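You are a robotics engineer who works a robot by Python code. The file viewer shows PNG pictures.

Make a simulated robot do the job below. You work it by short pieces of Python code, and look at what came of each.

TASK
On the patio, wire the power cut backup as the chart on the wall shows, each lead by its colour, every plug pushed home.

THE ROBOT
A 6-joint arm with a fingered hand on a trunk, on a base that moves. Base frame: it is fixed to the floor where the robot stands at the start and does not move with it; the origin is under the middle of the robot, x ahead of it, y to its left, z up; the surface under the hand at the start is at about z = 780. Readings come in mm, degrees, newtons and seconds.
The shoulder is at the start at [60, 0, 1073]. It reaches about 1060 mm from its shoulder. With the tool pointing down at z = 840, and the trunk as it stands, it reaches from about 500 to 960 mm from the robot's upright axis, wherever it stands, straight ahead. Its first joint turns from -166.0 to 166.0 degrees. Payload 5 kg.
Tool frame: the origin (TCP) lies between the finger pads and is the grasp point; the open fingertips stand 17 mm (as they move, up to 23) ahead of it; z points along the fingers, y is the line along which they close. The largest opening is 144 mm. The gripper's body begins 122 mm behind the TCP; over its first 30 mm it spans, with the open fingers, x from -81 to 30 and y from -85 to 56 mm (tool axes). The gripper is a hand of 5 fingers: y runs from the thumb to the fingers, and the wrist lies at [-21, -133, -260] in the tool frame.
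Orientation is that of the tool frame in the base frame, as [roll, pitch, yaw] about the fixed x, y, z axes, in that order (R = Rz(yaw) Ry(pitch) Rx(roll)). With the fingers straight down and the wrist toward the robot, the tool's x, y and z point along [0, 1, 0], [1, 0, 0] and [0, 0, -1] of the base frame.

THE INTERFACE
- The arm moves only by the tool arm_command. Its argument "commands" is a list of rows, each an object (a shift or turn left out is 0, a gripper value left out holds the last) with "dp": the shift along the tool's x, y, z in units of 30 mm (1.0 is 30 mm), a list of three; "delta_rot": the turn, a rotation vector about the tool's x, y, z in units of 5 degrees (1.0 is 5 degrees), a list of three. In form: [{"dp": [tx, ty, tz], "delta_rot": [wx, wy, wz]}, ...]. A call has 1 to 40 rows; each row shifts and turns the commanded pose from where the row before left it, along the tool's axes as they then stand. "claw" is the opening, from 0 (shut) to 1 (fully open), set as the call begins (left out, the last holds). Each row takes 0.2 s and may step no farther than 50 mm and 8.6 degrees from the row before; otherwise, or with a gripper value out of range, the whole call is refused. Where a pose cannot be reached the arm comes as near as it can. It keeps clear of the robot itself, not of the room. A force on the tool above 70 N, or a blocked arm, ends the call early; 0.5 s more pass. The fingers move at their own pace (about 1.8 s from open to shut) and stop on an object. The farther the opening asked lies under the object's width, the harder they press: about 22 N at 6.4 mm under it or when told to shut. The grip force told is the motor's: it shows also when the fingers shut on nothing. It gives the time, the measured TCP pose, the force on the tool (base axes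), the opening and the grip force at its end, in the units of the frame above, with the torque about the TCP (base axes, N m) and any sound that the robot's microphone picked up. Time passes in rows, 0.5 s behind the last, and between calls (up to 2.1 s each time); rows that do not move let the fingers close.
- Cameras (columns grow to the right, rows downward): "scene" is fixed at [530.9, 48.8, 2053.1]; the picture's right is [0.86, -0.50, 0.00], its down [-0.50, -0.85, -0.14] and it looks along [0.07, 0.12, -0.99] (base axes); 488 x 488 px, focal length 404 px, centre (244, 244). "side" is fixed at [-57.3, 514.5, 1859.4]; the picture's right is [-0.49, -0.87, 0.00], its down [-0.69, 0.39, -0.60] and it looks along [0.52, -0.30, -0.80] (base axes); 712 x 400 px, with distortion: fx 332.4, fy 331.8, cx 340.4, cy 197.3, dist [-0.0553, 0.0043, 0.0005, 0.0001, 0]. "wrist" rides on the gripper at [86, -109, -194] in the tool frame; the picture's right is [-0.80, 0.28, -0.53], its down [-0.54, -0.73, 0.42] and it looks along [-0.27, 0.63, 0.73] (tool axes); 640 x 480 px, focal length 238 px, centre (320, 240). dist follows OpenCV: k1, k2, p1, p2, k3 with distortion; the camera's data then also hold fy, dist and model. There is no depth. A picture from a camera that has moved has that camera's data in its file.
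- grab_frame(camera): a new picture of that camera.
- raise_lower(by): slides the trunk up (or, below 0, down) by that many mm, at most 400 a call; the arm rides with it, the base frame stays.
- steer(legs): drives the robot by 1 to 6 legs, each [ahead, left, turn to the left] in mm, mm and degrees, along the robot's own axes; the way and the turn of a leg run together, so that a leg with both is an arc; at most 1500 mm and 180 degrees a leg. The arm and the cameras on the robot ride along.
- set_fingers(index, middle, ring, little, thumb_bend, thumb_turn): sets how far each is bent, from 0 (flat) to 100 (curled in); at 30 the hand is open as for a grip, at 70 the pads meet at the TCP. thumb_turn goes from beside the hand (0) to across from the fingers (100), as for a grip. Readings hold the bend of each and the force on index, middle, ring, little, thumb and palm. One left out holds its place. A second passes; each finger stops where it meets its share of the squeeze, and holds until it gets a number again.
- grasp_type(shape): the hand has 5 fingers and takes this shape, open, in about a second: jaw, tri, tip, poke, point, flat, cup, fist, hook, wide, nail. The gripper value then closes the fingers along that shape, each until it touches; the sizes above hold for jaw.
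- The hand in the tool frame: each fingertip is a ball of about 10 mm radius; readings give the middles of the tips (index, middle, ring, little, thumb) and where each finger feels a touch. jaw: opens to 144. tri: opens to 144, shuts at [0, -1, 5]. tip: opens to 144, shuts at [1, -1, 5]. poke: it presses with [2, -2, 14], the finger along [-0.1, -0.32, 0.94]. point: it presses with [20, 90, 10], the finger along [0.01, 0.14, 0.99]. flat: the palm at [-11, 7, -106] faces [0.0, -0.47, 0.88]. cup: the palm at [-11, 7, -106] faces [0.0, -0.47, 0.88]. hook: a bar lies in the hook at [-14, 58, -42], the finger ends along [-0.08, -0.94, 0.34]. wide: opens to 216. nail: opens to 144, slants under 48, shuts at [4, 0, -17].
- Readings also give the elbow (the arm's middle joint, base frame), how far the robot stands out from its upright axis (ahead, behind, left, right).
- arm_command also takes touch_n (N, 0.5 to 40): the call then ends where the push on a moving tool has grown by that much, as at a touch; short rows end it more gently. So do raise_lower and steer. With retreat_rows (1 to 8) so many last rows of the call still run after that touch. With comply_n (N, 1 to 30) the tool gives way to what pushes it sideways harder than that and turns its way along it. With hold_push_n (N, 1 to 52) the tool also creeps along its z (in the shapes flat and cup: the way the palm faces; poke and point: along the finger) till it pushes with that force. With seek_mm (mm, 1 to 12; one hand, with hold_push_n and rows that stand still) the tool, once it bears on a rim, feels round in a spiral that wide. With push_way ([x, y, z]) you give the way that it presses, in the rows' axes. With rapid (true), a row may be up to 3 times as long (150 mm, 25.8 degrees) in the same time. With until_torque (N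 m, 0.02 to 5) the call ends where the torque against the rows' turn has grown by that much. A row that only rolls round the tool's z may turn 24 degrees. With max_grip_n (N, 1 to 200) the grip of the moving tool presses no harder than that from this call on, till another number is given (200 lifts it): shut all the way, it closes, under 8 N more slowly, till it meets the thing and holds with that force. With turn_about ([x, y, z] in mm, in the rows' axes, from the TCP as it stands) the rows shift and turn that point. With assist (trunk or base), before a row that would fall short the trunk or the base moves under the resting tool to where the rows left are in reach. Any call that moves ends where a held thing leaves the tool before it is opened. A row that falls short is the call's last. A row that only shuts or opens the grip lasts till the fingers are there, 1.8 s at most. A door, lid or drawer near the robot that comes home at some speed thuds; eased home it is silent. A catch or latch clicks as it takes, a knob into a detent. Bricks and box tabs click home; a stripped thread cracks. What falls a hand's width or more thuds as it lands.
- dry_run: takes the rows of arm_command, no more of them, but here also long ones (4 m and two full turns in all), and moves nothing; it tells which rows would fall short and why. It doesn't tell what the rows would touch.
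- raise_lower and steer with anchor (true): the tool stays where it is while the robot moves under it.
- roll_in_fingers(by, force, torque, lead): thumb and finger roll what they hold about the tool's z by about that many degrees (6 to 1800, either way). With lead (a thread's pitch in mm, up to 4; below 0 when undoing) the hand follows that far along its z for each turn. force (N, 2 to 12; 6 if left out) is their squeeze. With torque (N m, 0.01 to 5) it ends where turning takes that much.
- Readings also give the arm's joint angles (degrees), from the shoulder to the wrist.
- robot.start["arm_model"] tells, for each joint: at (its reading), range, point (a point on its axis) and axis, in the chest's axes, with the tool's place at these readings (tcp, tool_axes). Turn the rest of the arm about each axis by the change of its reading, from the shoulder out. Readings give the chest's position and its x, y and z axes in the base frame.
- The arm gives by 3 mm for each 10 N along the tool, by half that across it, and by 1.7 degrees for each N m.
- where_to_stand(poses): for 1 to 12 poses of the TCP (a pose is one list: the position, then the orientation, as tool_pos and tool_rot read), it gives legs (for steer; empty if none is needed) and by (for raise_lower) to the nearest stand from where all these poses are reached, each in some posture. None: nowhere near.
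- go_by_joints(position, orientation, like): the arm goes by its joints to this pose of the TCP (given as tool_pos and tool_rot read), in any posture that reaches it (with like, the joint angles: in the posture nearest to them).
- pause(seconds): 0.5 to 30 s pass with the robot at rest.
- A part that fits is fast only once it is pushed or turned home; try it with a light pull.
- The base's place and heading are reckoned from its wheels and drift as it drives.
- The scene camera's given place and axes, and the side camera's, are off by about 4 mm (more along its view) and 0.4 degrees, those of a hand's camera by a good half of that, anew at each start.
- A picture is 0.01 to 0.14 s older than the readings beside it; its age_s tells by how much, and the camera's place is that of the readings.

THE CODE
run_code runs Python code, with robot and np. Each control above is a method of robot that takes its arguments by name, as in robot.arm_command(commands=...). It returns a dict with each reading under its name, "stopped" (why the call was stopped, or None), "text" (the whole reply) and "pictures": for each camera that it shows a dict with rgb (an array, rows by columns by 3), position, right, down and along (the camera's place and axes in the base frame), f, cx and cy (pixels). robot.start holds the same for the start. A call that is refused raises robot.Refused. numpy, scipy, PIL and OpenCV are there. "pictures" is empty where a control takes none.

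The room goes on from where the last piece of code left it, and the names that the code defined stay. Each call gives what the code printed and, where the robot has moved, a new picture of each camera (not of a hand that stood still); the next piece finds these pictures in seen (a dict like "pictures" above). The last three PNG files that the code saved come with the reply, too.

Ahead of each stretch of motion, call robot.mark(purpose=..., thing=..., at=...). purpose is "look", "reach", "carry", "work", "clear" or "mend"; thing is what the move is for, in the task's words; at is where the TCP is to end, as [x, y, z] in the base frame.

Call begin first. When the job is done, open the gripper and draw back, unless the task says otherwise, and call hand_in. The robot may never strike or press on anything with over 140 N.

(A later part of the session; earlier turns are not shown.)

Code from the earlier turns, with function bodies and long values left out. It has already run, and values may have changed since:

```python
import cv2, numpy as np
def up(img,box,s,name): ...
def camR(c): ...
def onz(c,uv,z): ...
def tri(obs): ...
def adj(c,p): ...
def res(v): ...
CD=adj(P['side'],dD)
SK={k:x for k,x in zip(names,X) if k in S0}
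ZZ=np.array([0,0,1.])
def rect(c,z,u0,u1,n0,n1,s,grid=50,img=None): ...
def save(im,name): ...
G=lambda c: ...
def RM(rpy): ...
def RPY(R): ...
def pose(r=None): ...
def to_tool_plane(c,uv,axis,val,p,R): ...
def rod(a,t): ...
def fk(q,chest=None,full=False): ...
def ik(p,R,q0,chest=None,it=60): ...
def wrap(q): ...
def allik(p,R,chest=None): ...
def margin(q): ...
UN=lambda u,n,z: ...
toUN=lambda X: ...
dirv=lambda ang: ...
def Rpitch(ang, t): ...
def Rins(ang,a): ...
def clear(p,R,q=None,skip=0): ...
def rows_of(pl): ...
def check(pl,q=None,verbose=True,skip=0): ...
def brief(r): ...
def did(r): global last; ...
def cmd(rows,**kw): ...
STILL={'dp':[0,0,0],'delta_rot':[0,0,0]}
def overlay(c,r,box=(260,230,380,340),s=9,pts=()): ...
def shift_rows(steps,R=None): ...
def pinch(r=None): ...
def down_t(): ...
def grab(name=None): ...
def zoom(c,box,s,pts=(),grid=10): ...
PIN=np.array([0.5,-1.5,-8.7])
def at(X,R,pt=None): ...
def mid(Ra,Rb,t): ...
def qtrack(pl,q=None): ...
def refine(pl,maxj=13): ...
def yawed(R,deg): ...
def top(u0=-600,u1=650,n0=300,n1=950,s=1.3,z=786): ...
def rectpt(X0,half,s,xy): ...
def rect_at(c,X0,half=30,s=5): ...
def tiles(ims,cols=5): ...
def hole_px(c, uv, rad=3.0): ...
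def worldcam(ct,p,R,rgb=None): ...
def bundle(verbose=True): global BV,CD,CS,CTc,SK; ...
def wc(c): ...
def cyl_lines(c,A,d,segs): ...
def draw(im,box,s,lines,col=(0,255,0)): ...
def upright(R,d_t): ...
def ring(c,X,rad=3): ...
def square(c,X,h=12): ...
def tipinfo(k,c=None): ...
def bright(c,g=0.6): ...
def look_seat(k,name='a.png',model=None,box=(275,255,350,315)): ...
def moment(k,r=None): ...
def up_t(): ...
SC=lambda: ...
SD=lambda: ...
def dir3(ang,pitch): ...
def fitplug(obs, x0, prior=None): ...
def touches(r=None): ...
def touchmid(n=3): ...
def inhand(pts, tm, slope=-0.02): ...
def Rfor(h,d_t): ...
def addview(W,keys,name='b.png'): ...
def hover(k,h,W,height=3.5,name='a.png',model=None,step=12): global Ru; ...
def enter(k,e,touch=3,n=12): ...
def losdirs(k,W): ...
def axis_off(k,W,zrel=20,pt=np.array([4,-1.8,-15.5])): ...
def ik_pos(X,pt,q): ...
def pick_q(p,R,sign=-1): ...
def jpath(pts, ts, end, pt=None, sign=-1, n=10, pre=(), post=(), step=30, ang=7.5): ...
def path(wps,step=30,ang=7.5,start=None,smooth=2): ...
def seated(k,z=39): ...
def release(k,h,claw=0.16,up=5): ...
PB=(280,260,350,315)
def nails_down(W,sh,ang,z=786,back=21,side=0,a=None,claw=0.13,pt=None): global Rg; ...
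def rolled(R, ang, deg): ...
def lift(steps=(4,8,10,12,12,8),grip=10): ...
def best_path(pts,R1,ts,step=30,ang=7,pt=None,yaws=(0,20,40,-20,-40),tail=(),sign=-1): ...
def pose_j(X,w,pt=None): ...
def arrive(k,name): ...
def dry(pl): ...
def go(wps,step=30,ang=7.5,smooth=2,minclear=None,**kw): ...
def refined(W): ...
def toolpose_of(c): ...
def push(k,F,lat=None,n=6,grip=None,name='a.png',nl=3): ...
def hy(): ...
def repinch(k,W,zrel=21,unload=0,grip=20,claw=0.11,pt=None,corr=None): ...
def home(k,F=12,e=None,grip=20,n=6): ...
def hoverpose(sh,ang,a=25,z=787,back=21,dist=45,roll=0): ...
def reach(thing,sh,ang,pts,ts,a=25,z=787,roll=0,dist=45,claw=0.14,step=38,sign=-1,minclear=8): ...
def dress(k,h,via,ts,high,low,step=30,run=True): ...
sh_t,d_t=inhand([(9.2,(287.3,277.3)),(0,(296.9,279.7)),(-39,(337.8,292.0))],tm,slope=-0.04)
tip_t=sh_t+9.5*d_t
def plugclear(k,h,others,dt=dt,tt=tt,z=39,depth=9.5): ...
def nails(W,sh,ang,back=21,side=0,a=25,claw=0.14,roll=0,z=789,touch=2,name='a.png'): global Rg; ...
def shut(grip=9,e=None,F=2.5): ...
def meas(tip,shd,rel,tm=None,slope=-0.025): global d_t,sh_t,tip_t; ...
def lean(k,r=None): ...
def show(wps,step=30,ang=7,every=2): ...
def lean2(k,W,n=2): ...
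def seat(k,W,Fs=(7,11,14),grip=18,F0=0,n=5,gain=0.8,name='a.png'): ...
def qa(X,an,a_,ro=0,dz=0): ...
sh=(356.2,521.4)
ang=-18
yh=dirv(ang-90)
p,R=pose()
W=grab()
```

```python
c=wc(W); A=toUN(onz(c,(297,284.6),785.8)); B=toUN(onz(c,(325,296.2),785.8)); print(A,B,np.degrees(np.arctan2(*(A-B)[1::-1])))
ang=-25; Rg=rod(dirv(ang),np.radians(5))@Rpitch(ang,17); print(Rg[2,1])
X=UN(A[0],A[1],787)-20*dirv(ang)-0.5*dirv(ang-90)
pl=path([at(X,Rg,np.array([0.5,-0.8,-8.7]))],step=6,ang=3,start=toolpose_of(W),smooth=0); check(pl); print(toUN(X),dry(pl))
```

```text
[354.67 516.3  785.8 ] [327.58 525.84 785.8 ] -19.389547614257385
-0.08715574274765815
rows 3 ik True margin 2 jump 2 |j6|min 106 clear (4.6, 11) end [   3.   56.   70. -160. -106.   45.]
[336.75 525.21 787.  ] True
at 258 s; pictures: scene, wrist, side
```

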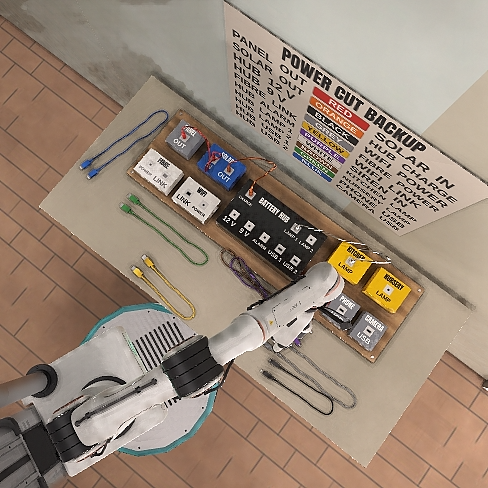

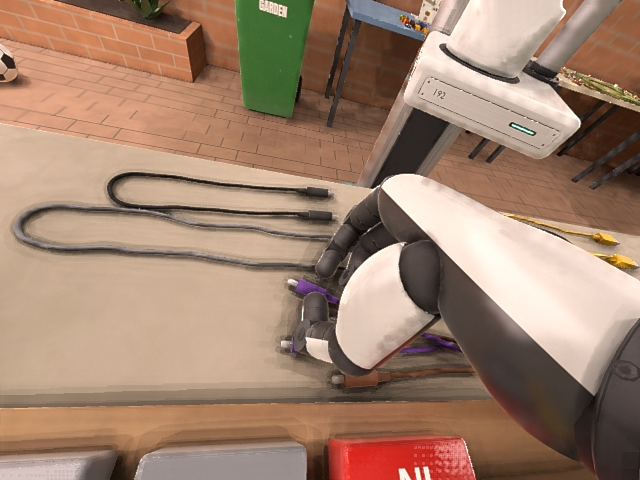

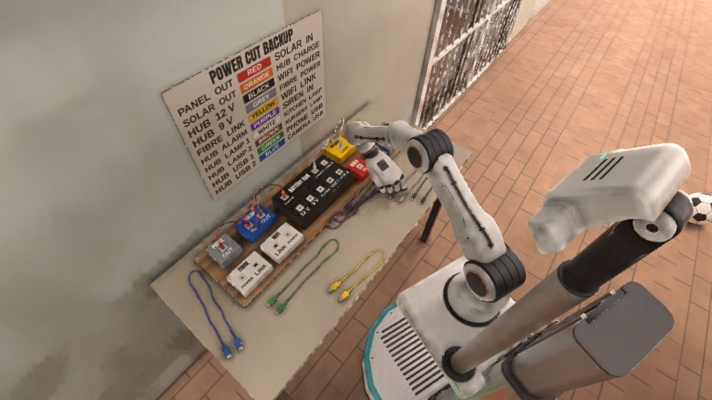

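```python
ang=-24; Rg=rod(dirv(ang),np.radians(5))@Rpitch(ang,17)
X=UN(335.8,523.0,787.5)
pl=path([at(X,Rg,np.array([0.5,-0.8,-8.7]))],step=6,ang=3,start=toolpose_of(W),smooth=0)
cmd(rows_of(pl)+shift_rows([-1*ZZ]*6,Rg),touch_n=3); p,R=pose(); print(toUN(p+R@PIN))
W=grab(); save(zoom(bright(W,.85),PB,14),'a.png')
```

```text
t 260.4 unz [337.56 521.62 777.6 ] rot [-174.9, -17.1, -93.6] F(unz) [-0.91  0.15  0.7 ] T [0.01, 0.05, 0.0] gap 15.6 grip 0.0 ff [0.0, 0.0, 0.0, 0.0, 0.0, 0.0] stop stopped in row 7: the force on the tool changed by as much as was asked; the commanded pose now lies on the row's line, as far along as the tool got ["joints allow a turn about the tool's z of: [140.0, 0.0]", "stopped in row 7: the force on the tool changed by as much as was asked; the commanded pose now lies on the row's line, as far along as the tool got"]
[335.96 523.17 786.16]
at 260 s; pictures: scene, wrist, side, a.png
```

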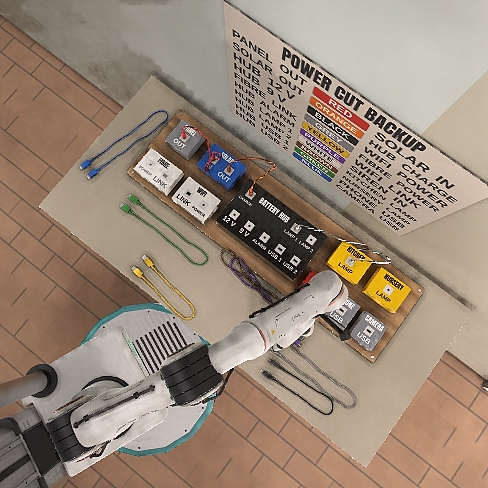

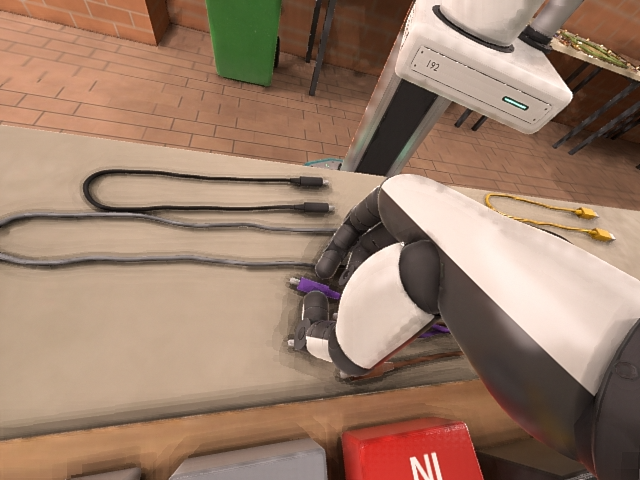

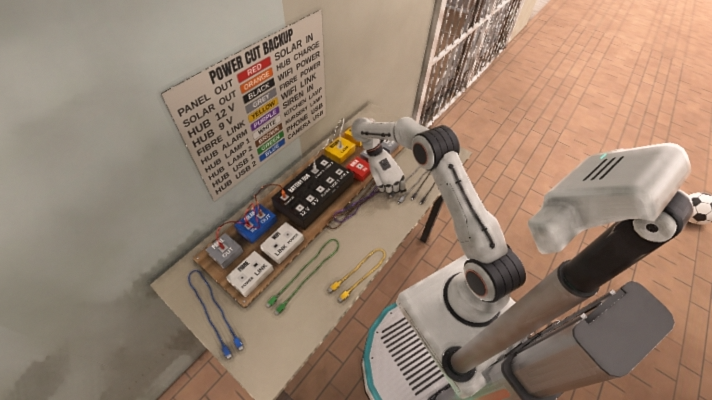

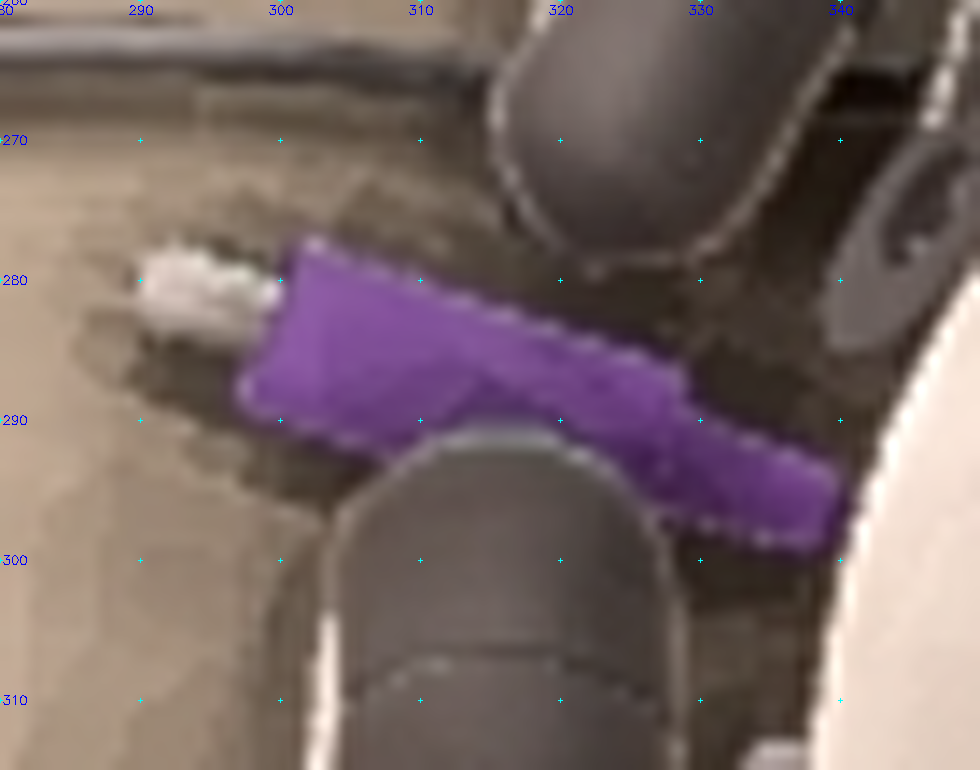

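```python
cmd([STILL]*4,hold_push_n=3.5,push_way=down_t()); p,R=toolpose_of(grab()); print(toUN(p+R@PIN))
```

```text
t 261.5 unz [337.06 521.71 776.6 ] rot [-175.0, -17.1, -93.5] F(unz) [-0.61 -1.8   3.7 ] T [0.02, 0.08, 0.0] gap 16.2 grip 0.1 ff [0.0, 0.0, 0.0, 0.0, 0.1, 0.0] stop None ['mean force: [-1.09, 0.36, 2.75]', "joints allow a turn about the tool's z of: [140.0, 0.0]"]
[336.01 523.56 785.26]
at 262 s; pictures: scene, wrist, side
```

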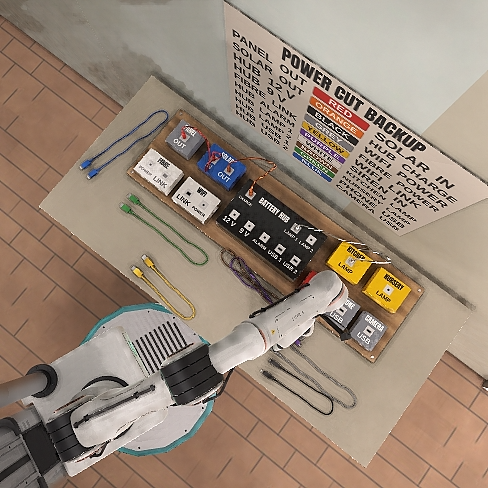

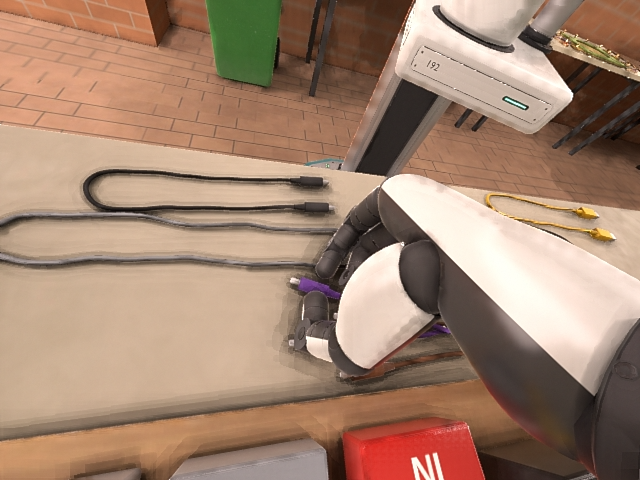

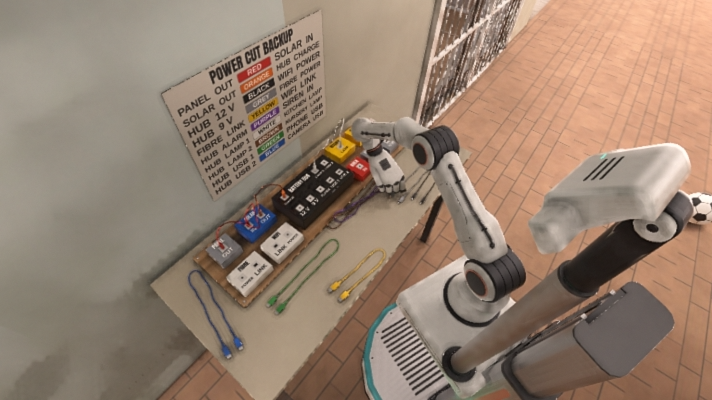

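```python
W=shut(9,F=3)
```

```text
t 263.6 unz [337.   521.84 776.3 ] rot [-175.0, -17.1, -93.6] F(unz) [-0.22 -0.56  2.5 ] T [-0.06, 0.05, -0.02] gap 4.0 grip 8.8 ff [7.8, 0.0, 0.1, 0.0, 7.6, 0.0] stop None ['mean force: [-1.17, 0.3, 2.51]', 'touch: [[0.5, 5.4, -9.0], -, -, -, [3.1, -5.5, -9.2]]', "joints allow a turn about the tool's z of: [140.0, 0.0]"]
pin [335.41 523.41 784.86]
at 264 s; pictures: scene, wrist, side, b.png
```

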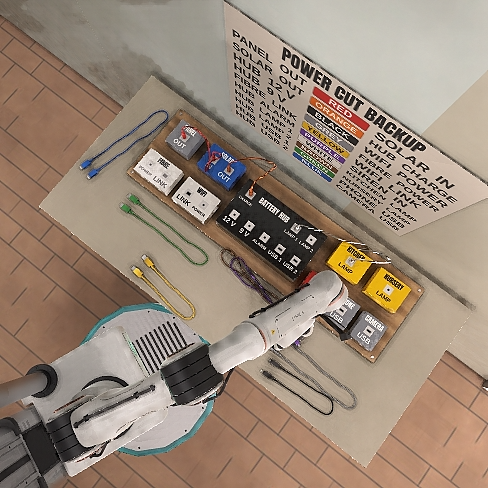

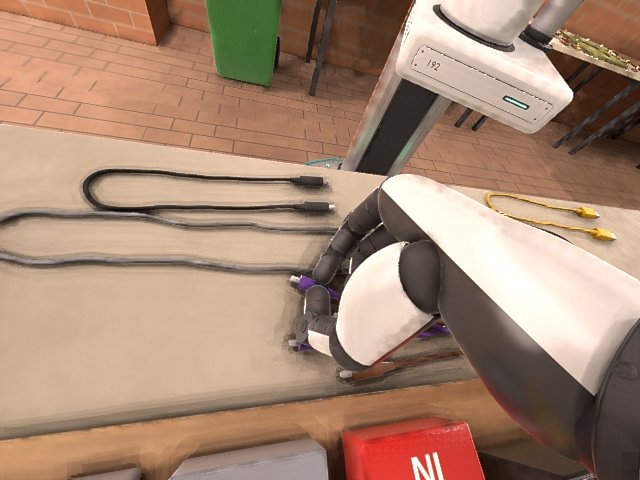

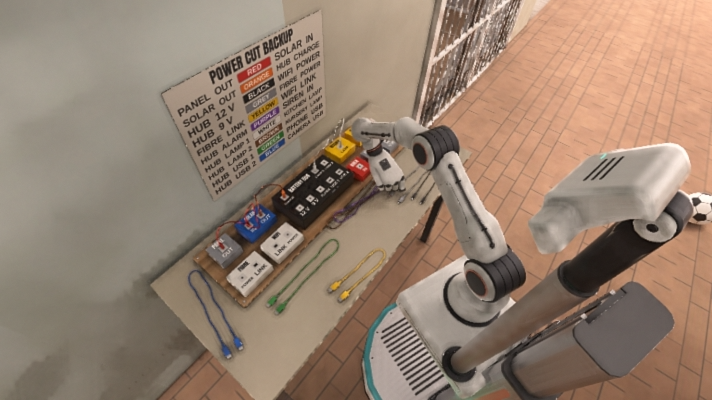

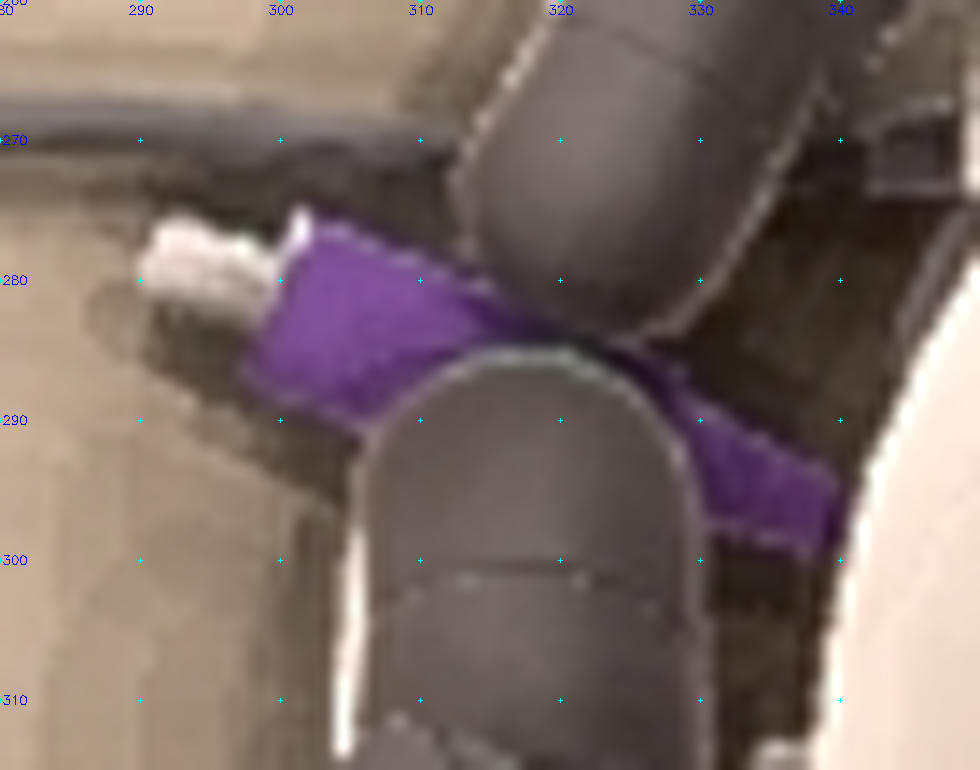

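```python
k='ALARM'; robot.mark(purpose='carry',thing='purple plug to HUB ALARM',at=(SK[k]+25*ZZ).round().tolist())
W=lift(grip=11)
```

```text
t 265.2 unz [338.21 521.9  829.2 ] rot [-175.0, -17.0, -93.6] F(unz) [ 0.15 -0.17 -1.4 ] T [-0.01, 0.02, 0.0] gap 3.1 grip 5.0 ff [5.8, 0.1, 0.1, 0.0, 5.3, 0.1] stop None ['touch: [[2.0, 4.5, -9.2], -, -, -, [2.8, -5.2, -8.9]]', "joints allow a turn about the tool's z of: [150.0, -10.0]"]
at 265 s; pictures: scene, wrist, side, a.png
```

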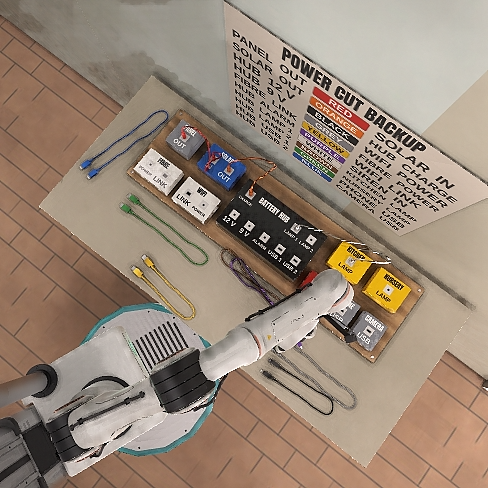

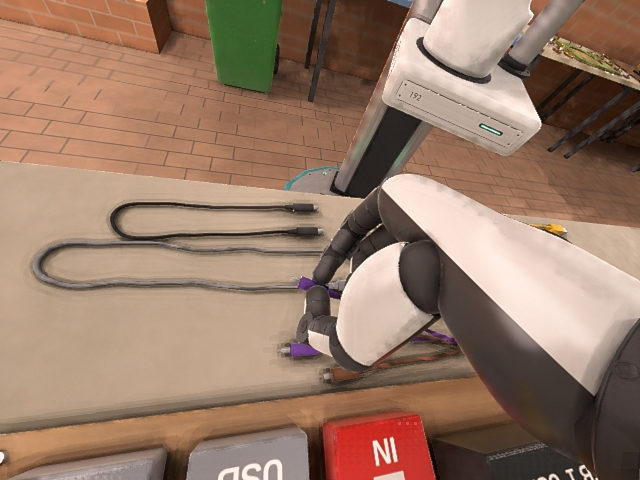

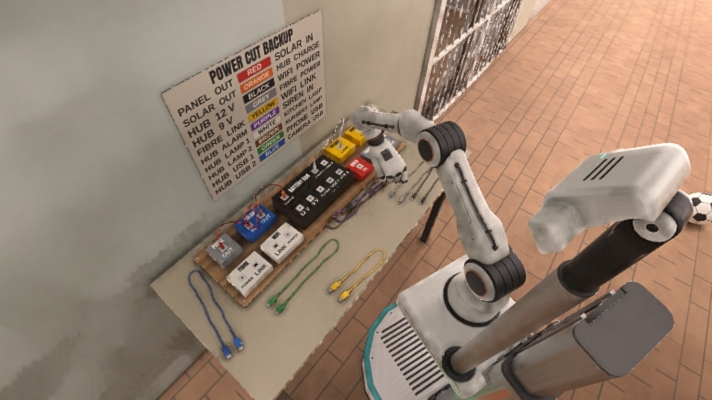

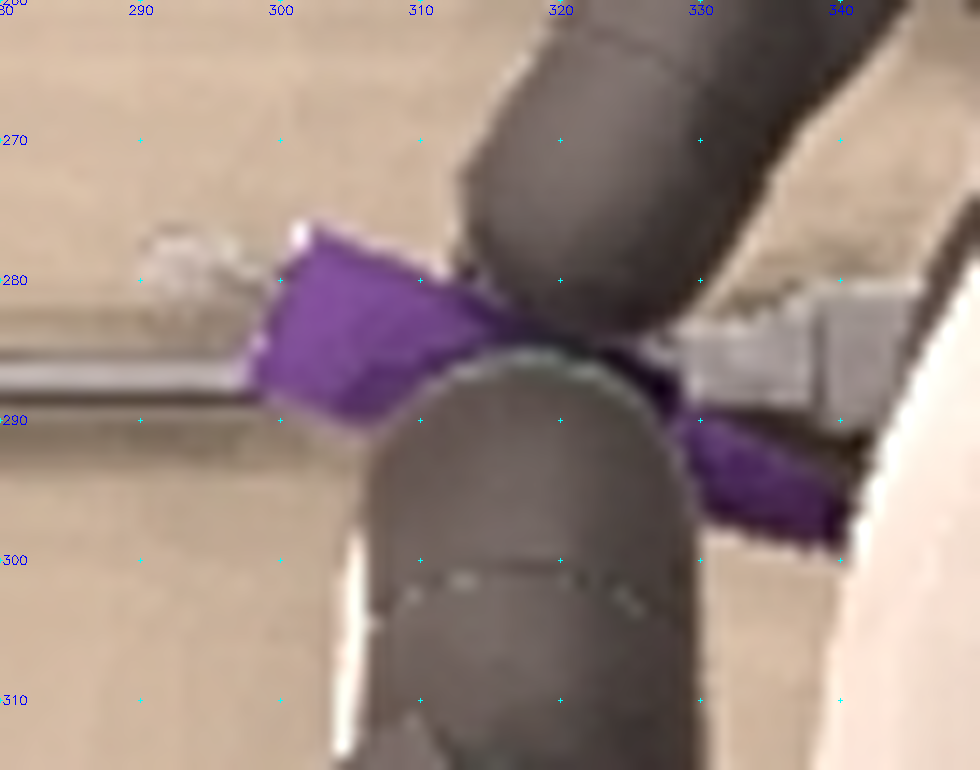

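```python
meas((290.2,278.4),(300.2,281.6),(340.3,296.6),touchmid(2),slope=0.02)
h=70; Ri=Rfor(h,d_t); end=at(SK[k]+42*ZZ,Ri,tip_t)
wps=jpath([UN(315,535,1000),UN(280,570,1250),UN(230,590,1440),UN(-40,570,1460),UN(-320,490,1440),UN(-270,510,1340),UN(-90,610,1120)],[0.08,0.2,0.3,0.45,0.6,0.68,0.85],at(UN(55,690,975),Ri),post=[end])
show(wps,36,7,every=2)
```

```text
in hand [18.41 -0.53 -2.6  23.94  0.01] grip at -17.5 res [ 2.61  0.24  0.28  0.57 -2.67 -1.22  1.06  0.7  -0.33]
[337. 523. 838.] plug [ 0.91 -0.4  -0.12] fingers -9 -72 [   2.   51.   72. -158. -111.   46.] (55.4, 0)
[332. 526. 876.] plug [ 0.89 -0.41 -0.17] fingers 5 -74 [   3.   44.   75. -156. -109.   44.] (82.9, 5)
[322. 531. 947.] plug [ 0.87 -0.41 -0.27] fingers 34 -72 [   5.   34.   80. -151. -107.   41.] (144.2, 1)
[ 313.  538. 1017.] plug [ 0.85 -0.38 -0.36] fingers 53 -66 [   7.   24.   83. -147. -105.   39.] (203.2, 10)
[ 303.  547. 1083.] plug [ 0.84 -0.33 -0.42] fingers 63 -59 [   8.   16.   84. -143. -103.   36.] (248.2, 11)
[ 294.  556. 1153.] plug [ 0.84 -0.26 -0.47] fingers 69 -50 [   9.   10.   84. -139. -101.   33.] (302.0, 9)
[ 284.  566. 1222.] plug [ 0.85 -0.17 -0.51] fingers 72 -40 [  10.    4.   82. -135.  -99.   31.] (342.4, 5)
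[ 269.  574. 1291.] plug [ 0.85 -0.07 -0.52] fingers 75 -31 [  11.   -0.   81. -130.  -97.   28.] (341.2, 5)
[ 251.  581. 1359.] plug [ 0.86  0.04 -0.52] fingers 77 -22 [  12.   -3.   78. -126.  -95.   25.] (338.6, 1)
[ 231.  588. 1424.] plug [ 0.86  0.15 -0.5 ] fingers 80 -13 [  12.   -6.   75. -121.  -93.   22.] (333.8, 1)
[ 173.  586. 1444.] plug [ 0.81  0.27 -0.51] fingers 86 -9 [   9.  -10.   80. -117.  -90.   19.] (336.4, 1)
[ 107.  581. 1449.] plug [ 0.75  0.38 -0.54] fingers 92 -6 [   5.  -15.   86. -112.  -88.   16.] (341.0, 1)
[  36.  576. 1454.] plug [ 0.66  0.5  -0.56] fingers 99 -2 [   0.  -18.   90. -107.  -86.   12.] (345.5, 1)
[ -34.  569. 1459.] plug [ 0.55  0.6  -0.58] fingers 107 1 [  -6.  -20.   94. -102.  -83.    9.] (350.9, 1)
[-102.  552. 1456.] plug [ 0.42  0.68 -0.6 ] fingers 114 4 [-12. -22.  99. -98. -81.   6.] (366.4, 1)
[-170.  533. 1451.] plug [ 0.28  0.72 -0.63] fingers 121 6 [-19. -23. 102. -93. -79.   3.] (382.5, 5)
[-239.  513. 1446.] plug [ 0.13  0.74 -0.65] fingers 128 8 [-27. -22. 105. -89. -76.   0.] (396.0, 5)
[-302.  495. 1438.] plug [-0.    0.73 -0.68] fingers 134 10 [-35. -20. 106. -84. -74.  -3.] (408.3, 5)
[-297.  499. 1393.] plug [-0.03  0.67 -0.74] fingers 130 9 [-34. -21. 114. -79. -71.  -6.] (404.5, 5)
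[-263.  514. 1333.] plug [-0.01  0.58 -0.81] fingers 123 6 [-30. -23. 124. -73. -68. -10.] (393.5, 5)
[-221.  537. 1280.] plug [ 0.01  0.5  -0.86] fingers 115 3 [-26. -22. 131. -68. -66. -14.] (376.0, 5)
[-179.  561. 1228.] plug [ 0.03  0.42 -0.91] fingers 108 -1 [-23. -20. 135. -63. -64. -17.] (358.0, 1)
[-136.  584. 1177.] plug [ 0.03  0.33 -0.94] fingers 101 -6 [-19. -16. 138. -58. -61. -20.] (317.3, 19)
[ -94.  608. 1125.] plug [ 0.03  0.24 -0.97] fingers 94 -10 [-16. -10. 139. -53. -59. -24.] (261.4, 0)
[ -48.  633. 1078.] plug [ 0.02  0.15 -0.99] fingers 86 -15 [-14.  -4. 138. -47. -56. -27.] (209.9, 0)
[  -4.  657. 1034.] plug [ 0.02  0.08 -1.  ] fingers 79 -19 [-12.   3. 136. -41. -53. -31.] (165.4, 0)
[ 42. 683. 987.] plug [ 0.    0.02 -1.  ] fingers 72 -23 [-10.  11. 132. -35. -50. -35.] (118.8, 0)
[ 74. 703. 936.] plug [ 0.  0. -1.] fingers 70 -24 [ -8.  20. 128. -31. -54. -38.] (68.0, 0)
rows 55 ik True margin 6 jump 5 |j6|min 50 clear (55.4, 0) end [ -7.  22. 128. -31. -55. -39.]
at 265 s; pictures: none, as the robot has not moved
```

```python
wps_all=wps; go(wps[:31],step=36,ang=7,claw=0.0,max_grip_n=11); W=grab(); save(zoom(bright(W,.85),PB,14),'a.png'); save(top(),'b.png'); up(G('side')['rgb'],(280,0,480,280),4,'c.png')
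```

```text
rows 20 ik True margin 6 jump 5 |j6|min 91 clear (55.4, 0) end [  11.   -8.   77. -119.  -91.   20.]
t 269.7 unz [ 198.86  595.56 1439.5 ] rot [-101.3, 26.9, -80.8] F(unz) [ 0.13  0.06 -0.4 ] T [-0.01, 0.01, 0.02] gap 3.1 grip 5.0 ff [5.5, 0.1, 0.1, 0.0, 4.7, 0.1] stop None ['touch: [[1.1, 4.3, -9.6], -, -, -, [3.3, -6.2, -8.4]]', "joints allow a turn about the tool's z of: [280.0, -40.0]"]
at 272 s; pictures: scene, wrist, side, a.png, b.png, c.png
```

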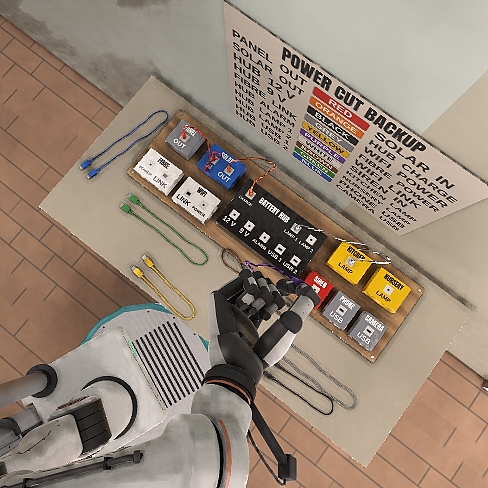

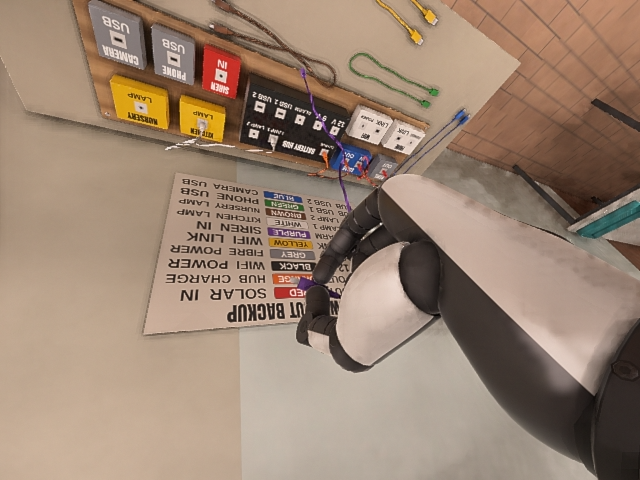

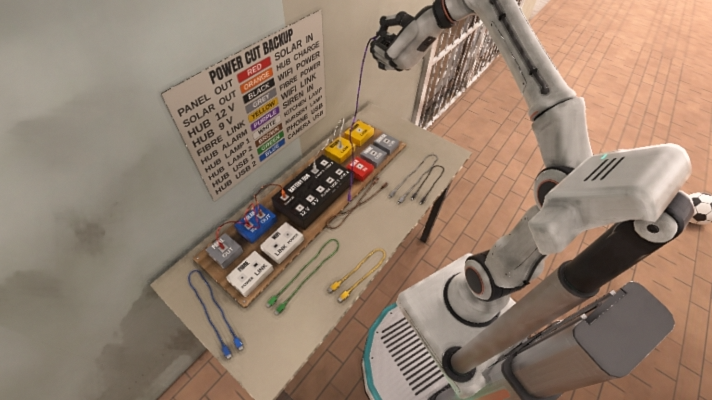

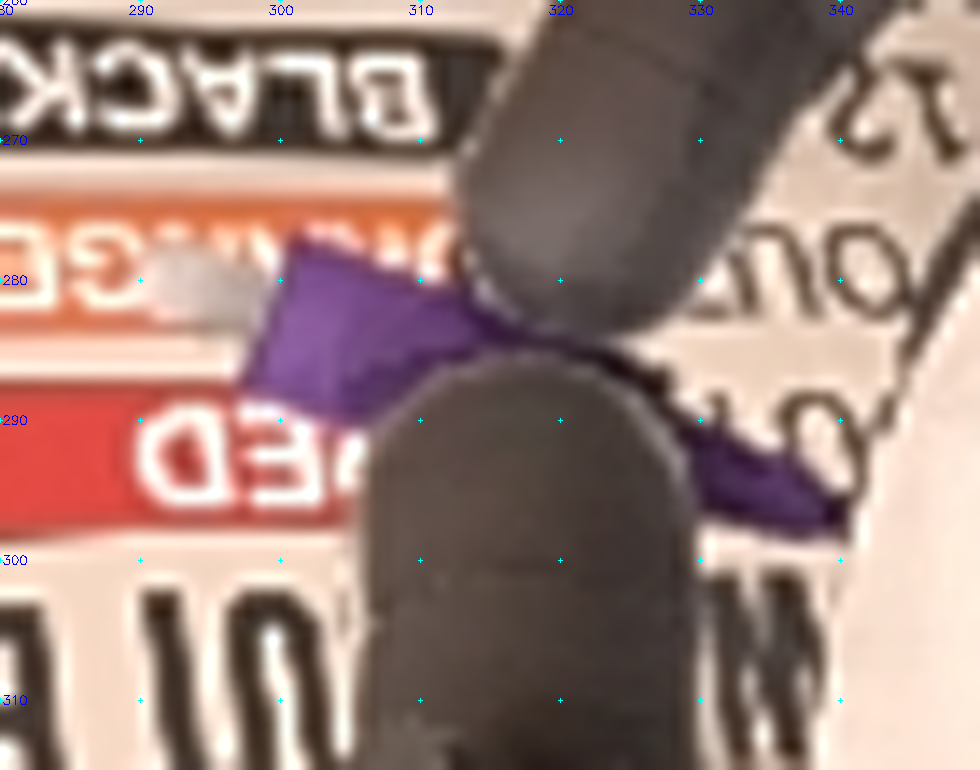

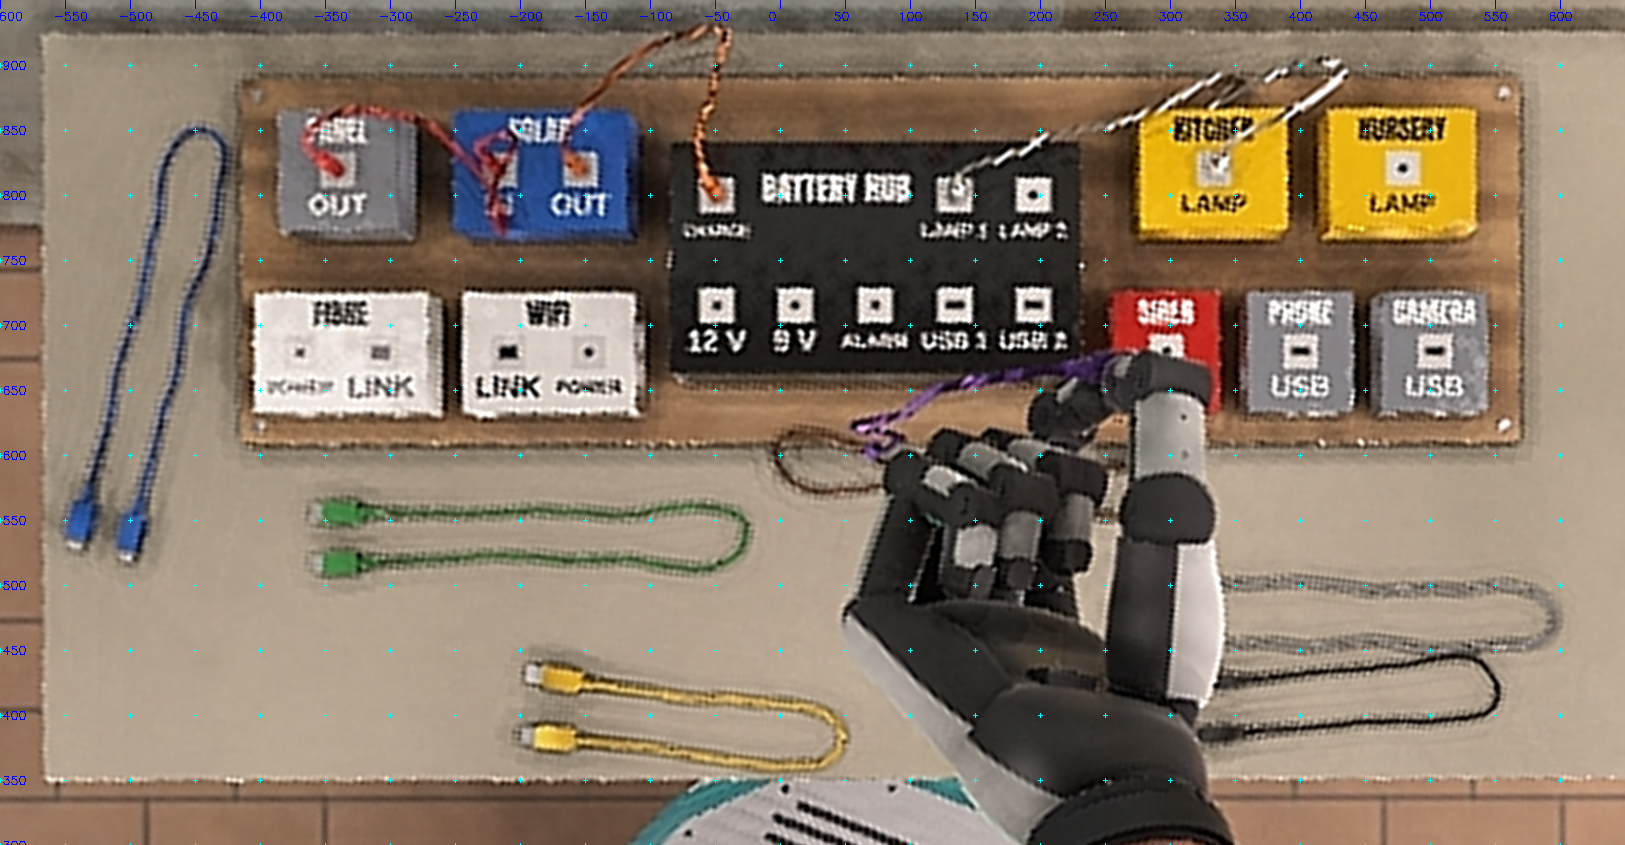

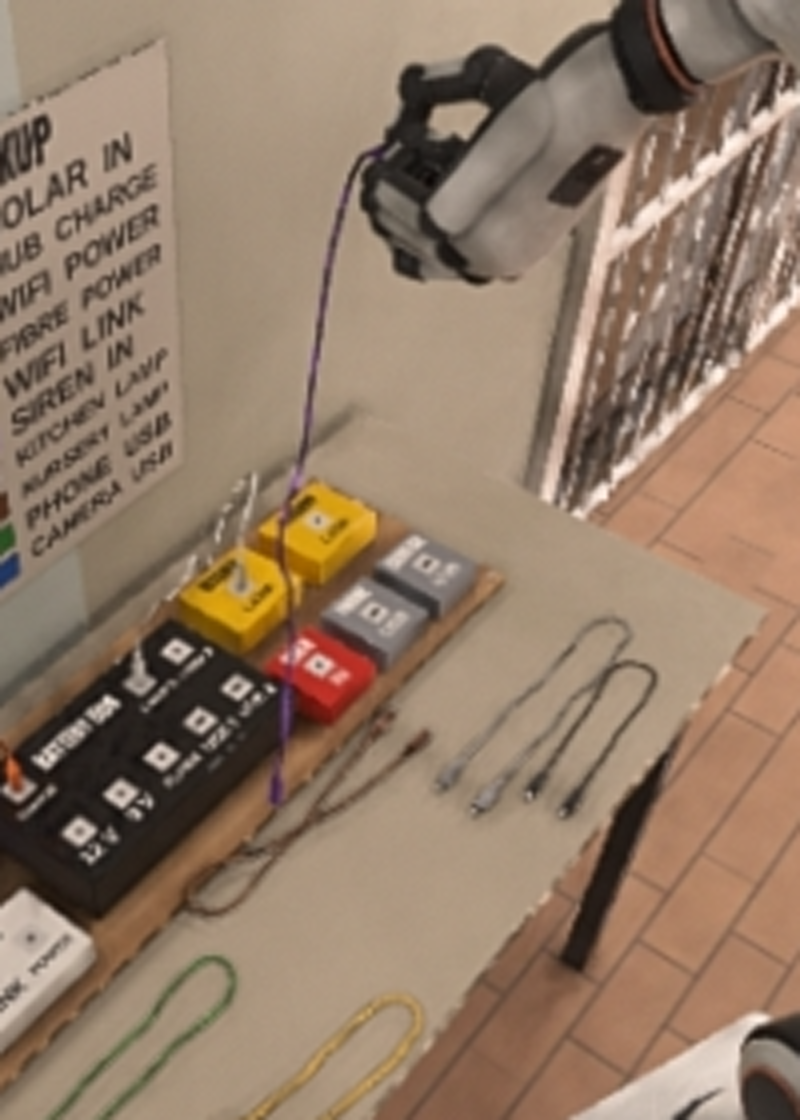

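```python
save(zoom(W,(270,45,340,115),12),'a.png'); s_=G('side'); save(zoom(s_,(325,175,375,225),16),'b.png')
X,res=tri([(CD,(349,202.5)),(wc(W),(300,68))]); print(toUN(X),res); p,R=pose(); print(toUN(p+R@PIN))
```

```text
[112.12 591.31 829.29] [array([-0.1 , -0.05]), array([ 0.01, -0.2 ])]
[ 198.92  587.11 1442.11]
at 274 s; pictures: a.png, b.png
```

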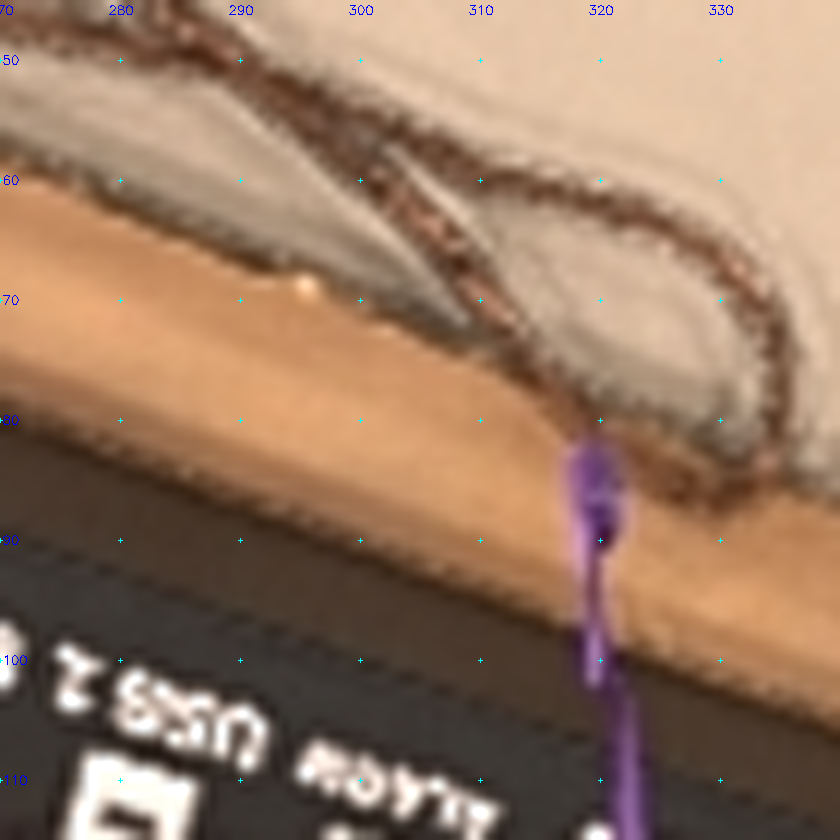

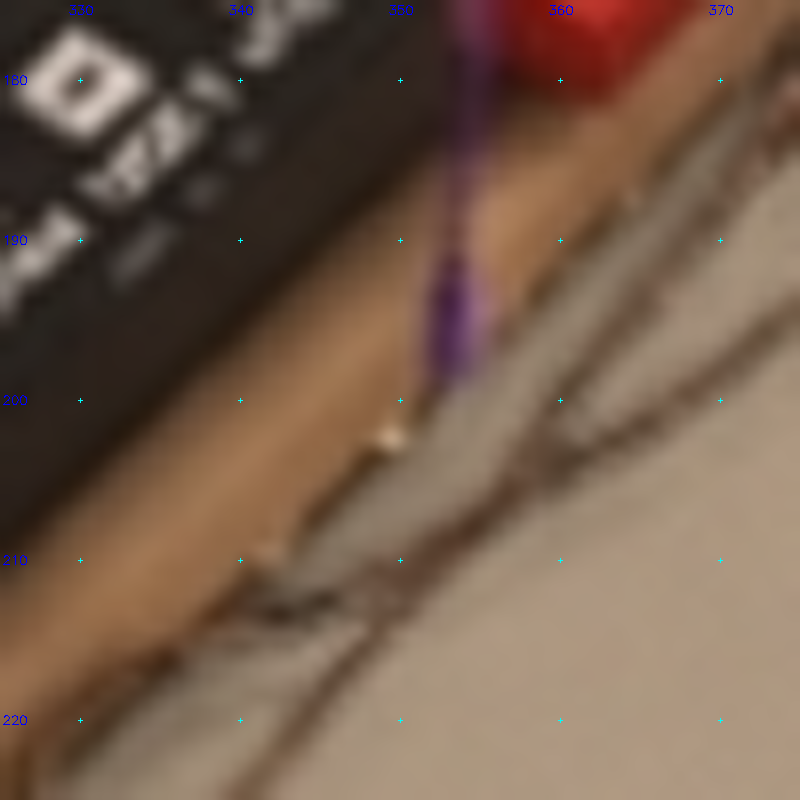

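```python
meas((290.3,279),(299.8,282.2),(340,296.8),touchmid(2),slope=0.0)
Ri=Rfor(h,d_t); end=at(SK[k]+42*ZZ,Ri,tip_t)
wps=jpath([UN(-40,575,1455),UN(-325,522,1440),UN(-295,530,1345),UN(-100,610,1130)],[0.22,0.45,0.56,0.8],at(UN(55,690,975),Ri),post=[end])
go(wps,step=34,ang=7,minclear=8); W=arrive(k,k)
```

```text
in hand [18.4  -1.11 -2.53 23.59  0.  ] grip at -17.3 res [ 1.68  0.25  0.72  0.42 -2.22 -1.06  0.93  0.49  0.02]
rows 39 ik True margin 8 jump 5 |j6|min 51 clear (59.4, 0) end [ -7.  23. 128. -30. -56. -38.]
t 283.2 unz [ 79.59 713.53 924.5 ] rot [179.7, 66.5, -178.4] F(unz) [0.59 0.41 0.1 ] T [-0.02, 0.03, 0.02] gap 1.0 grip 5.1 ff [6.9, 0.1, 0.0, 0.0, 6.0, 0.0] stop None ['touch: [[1.8, 4.5, -9.1], -, -, -, [2.1, -6.2, -9.0]]', "joints allow a turn about the tool's z of: [270.0, -40.0]"]
at 283 s; pictures: scene, wrist, side, b.png, a.png, c.png
```

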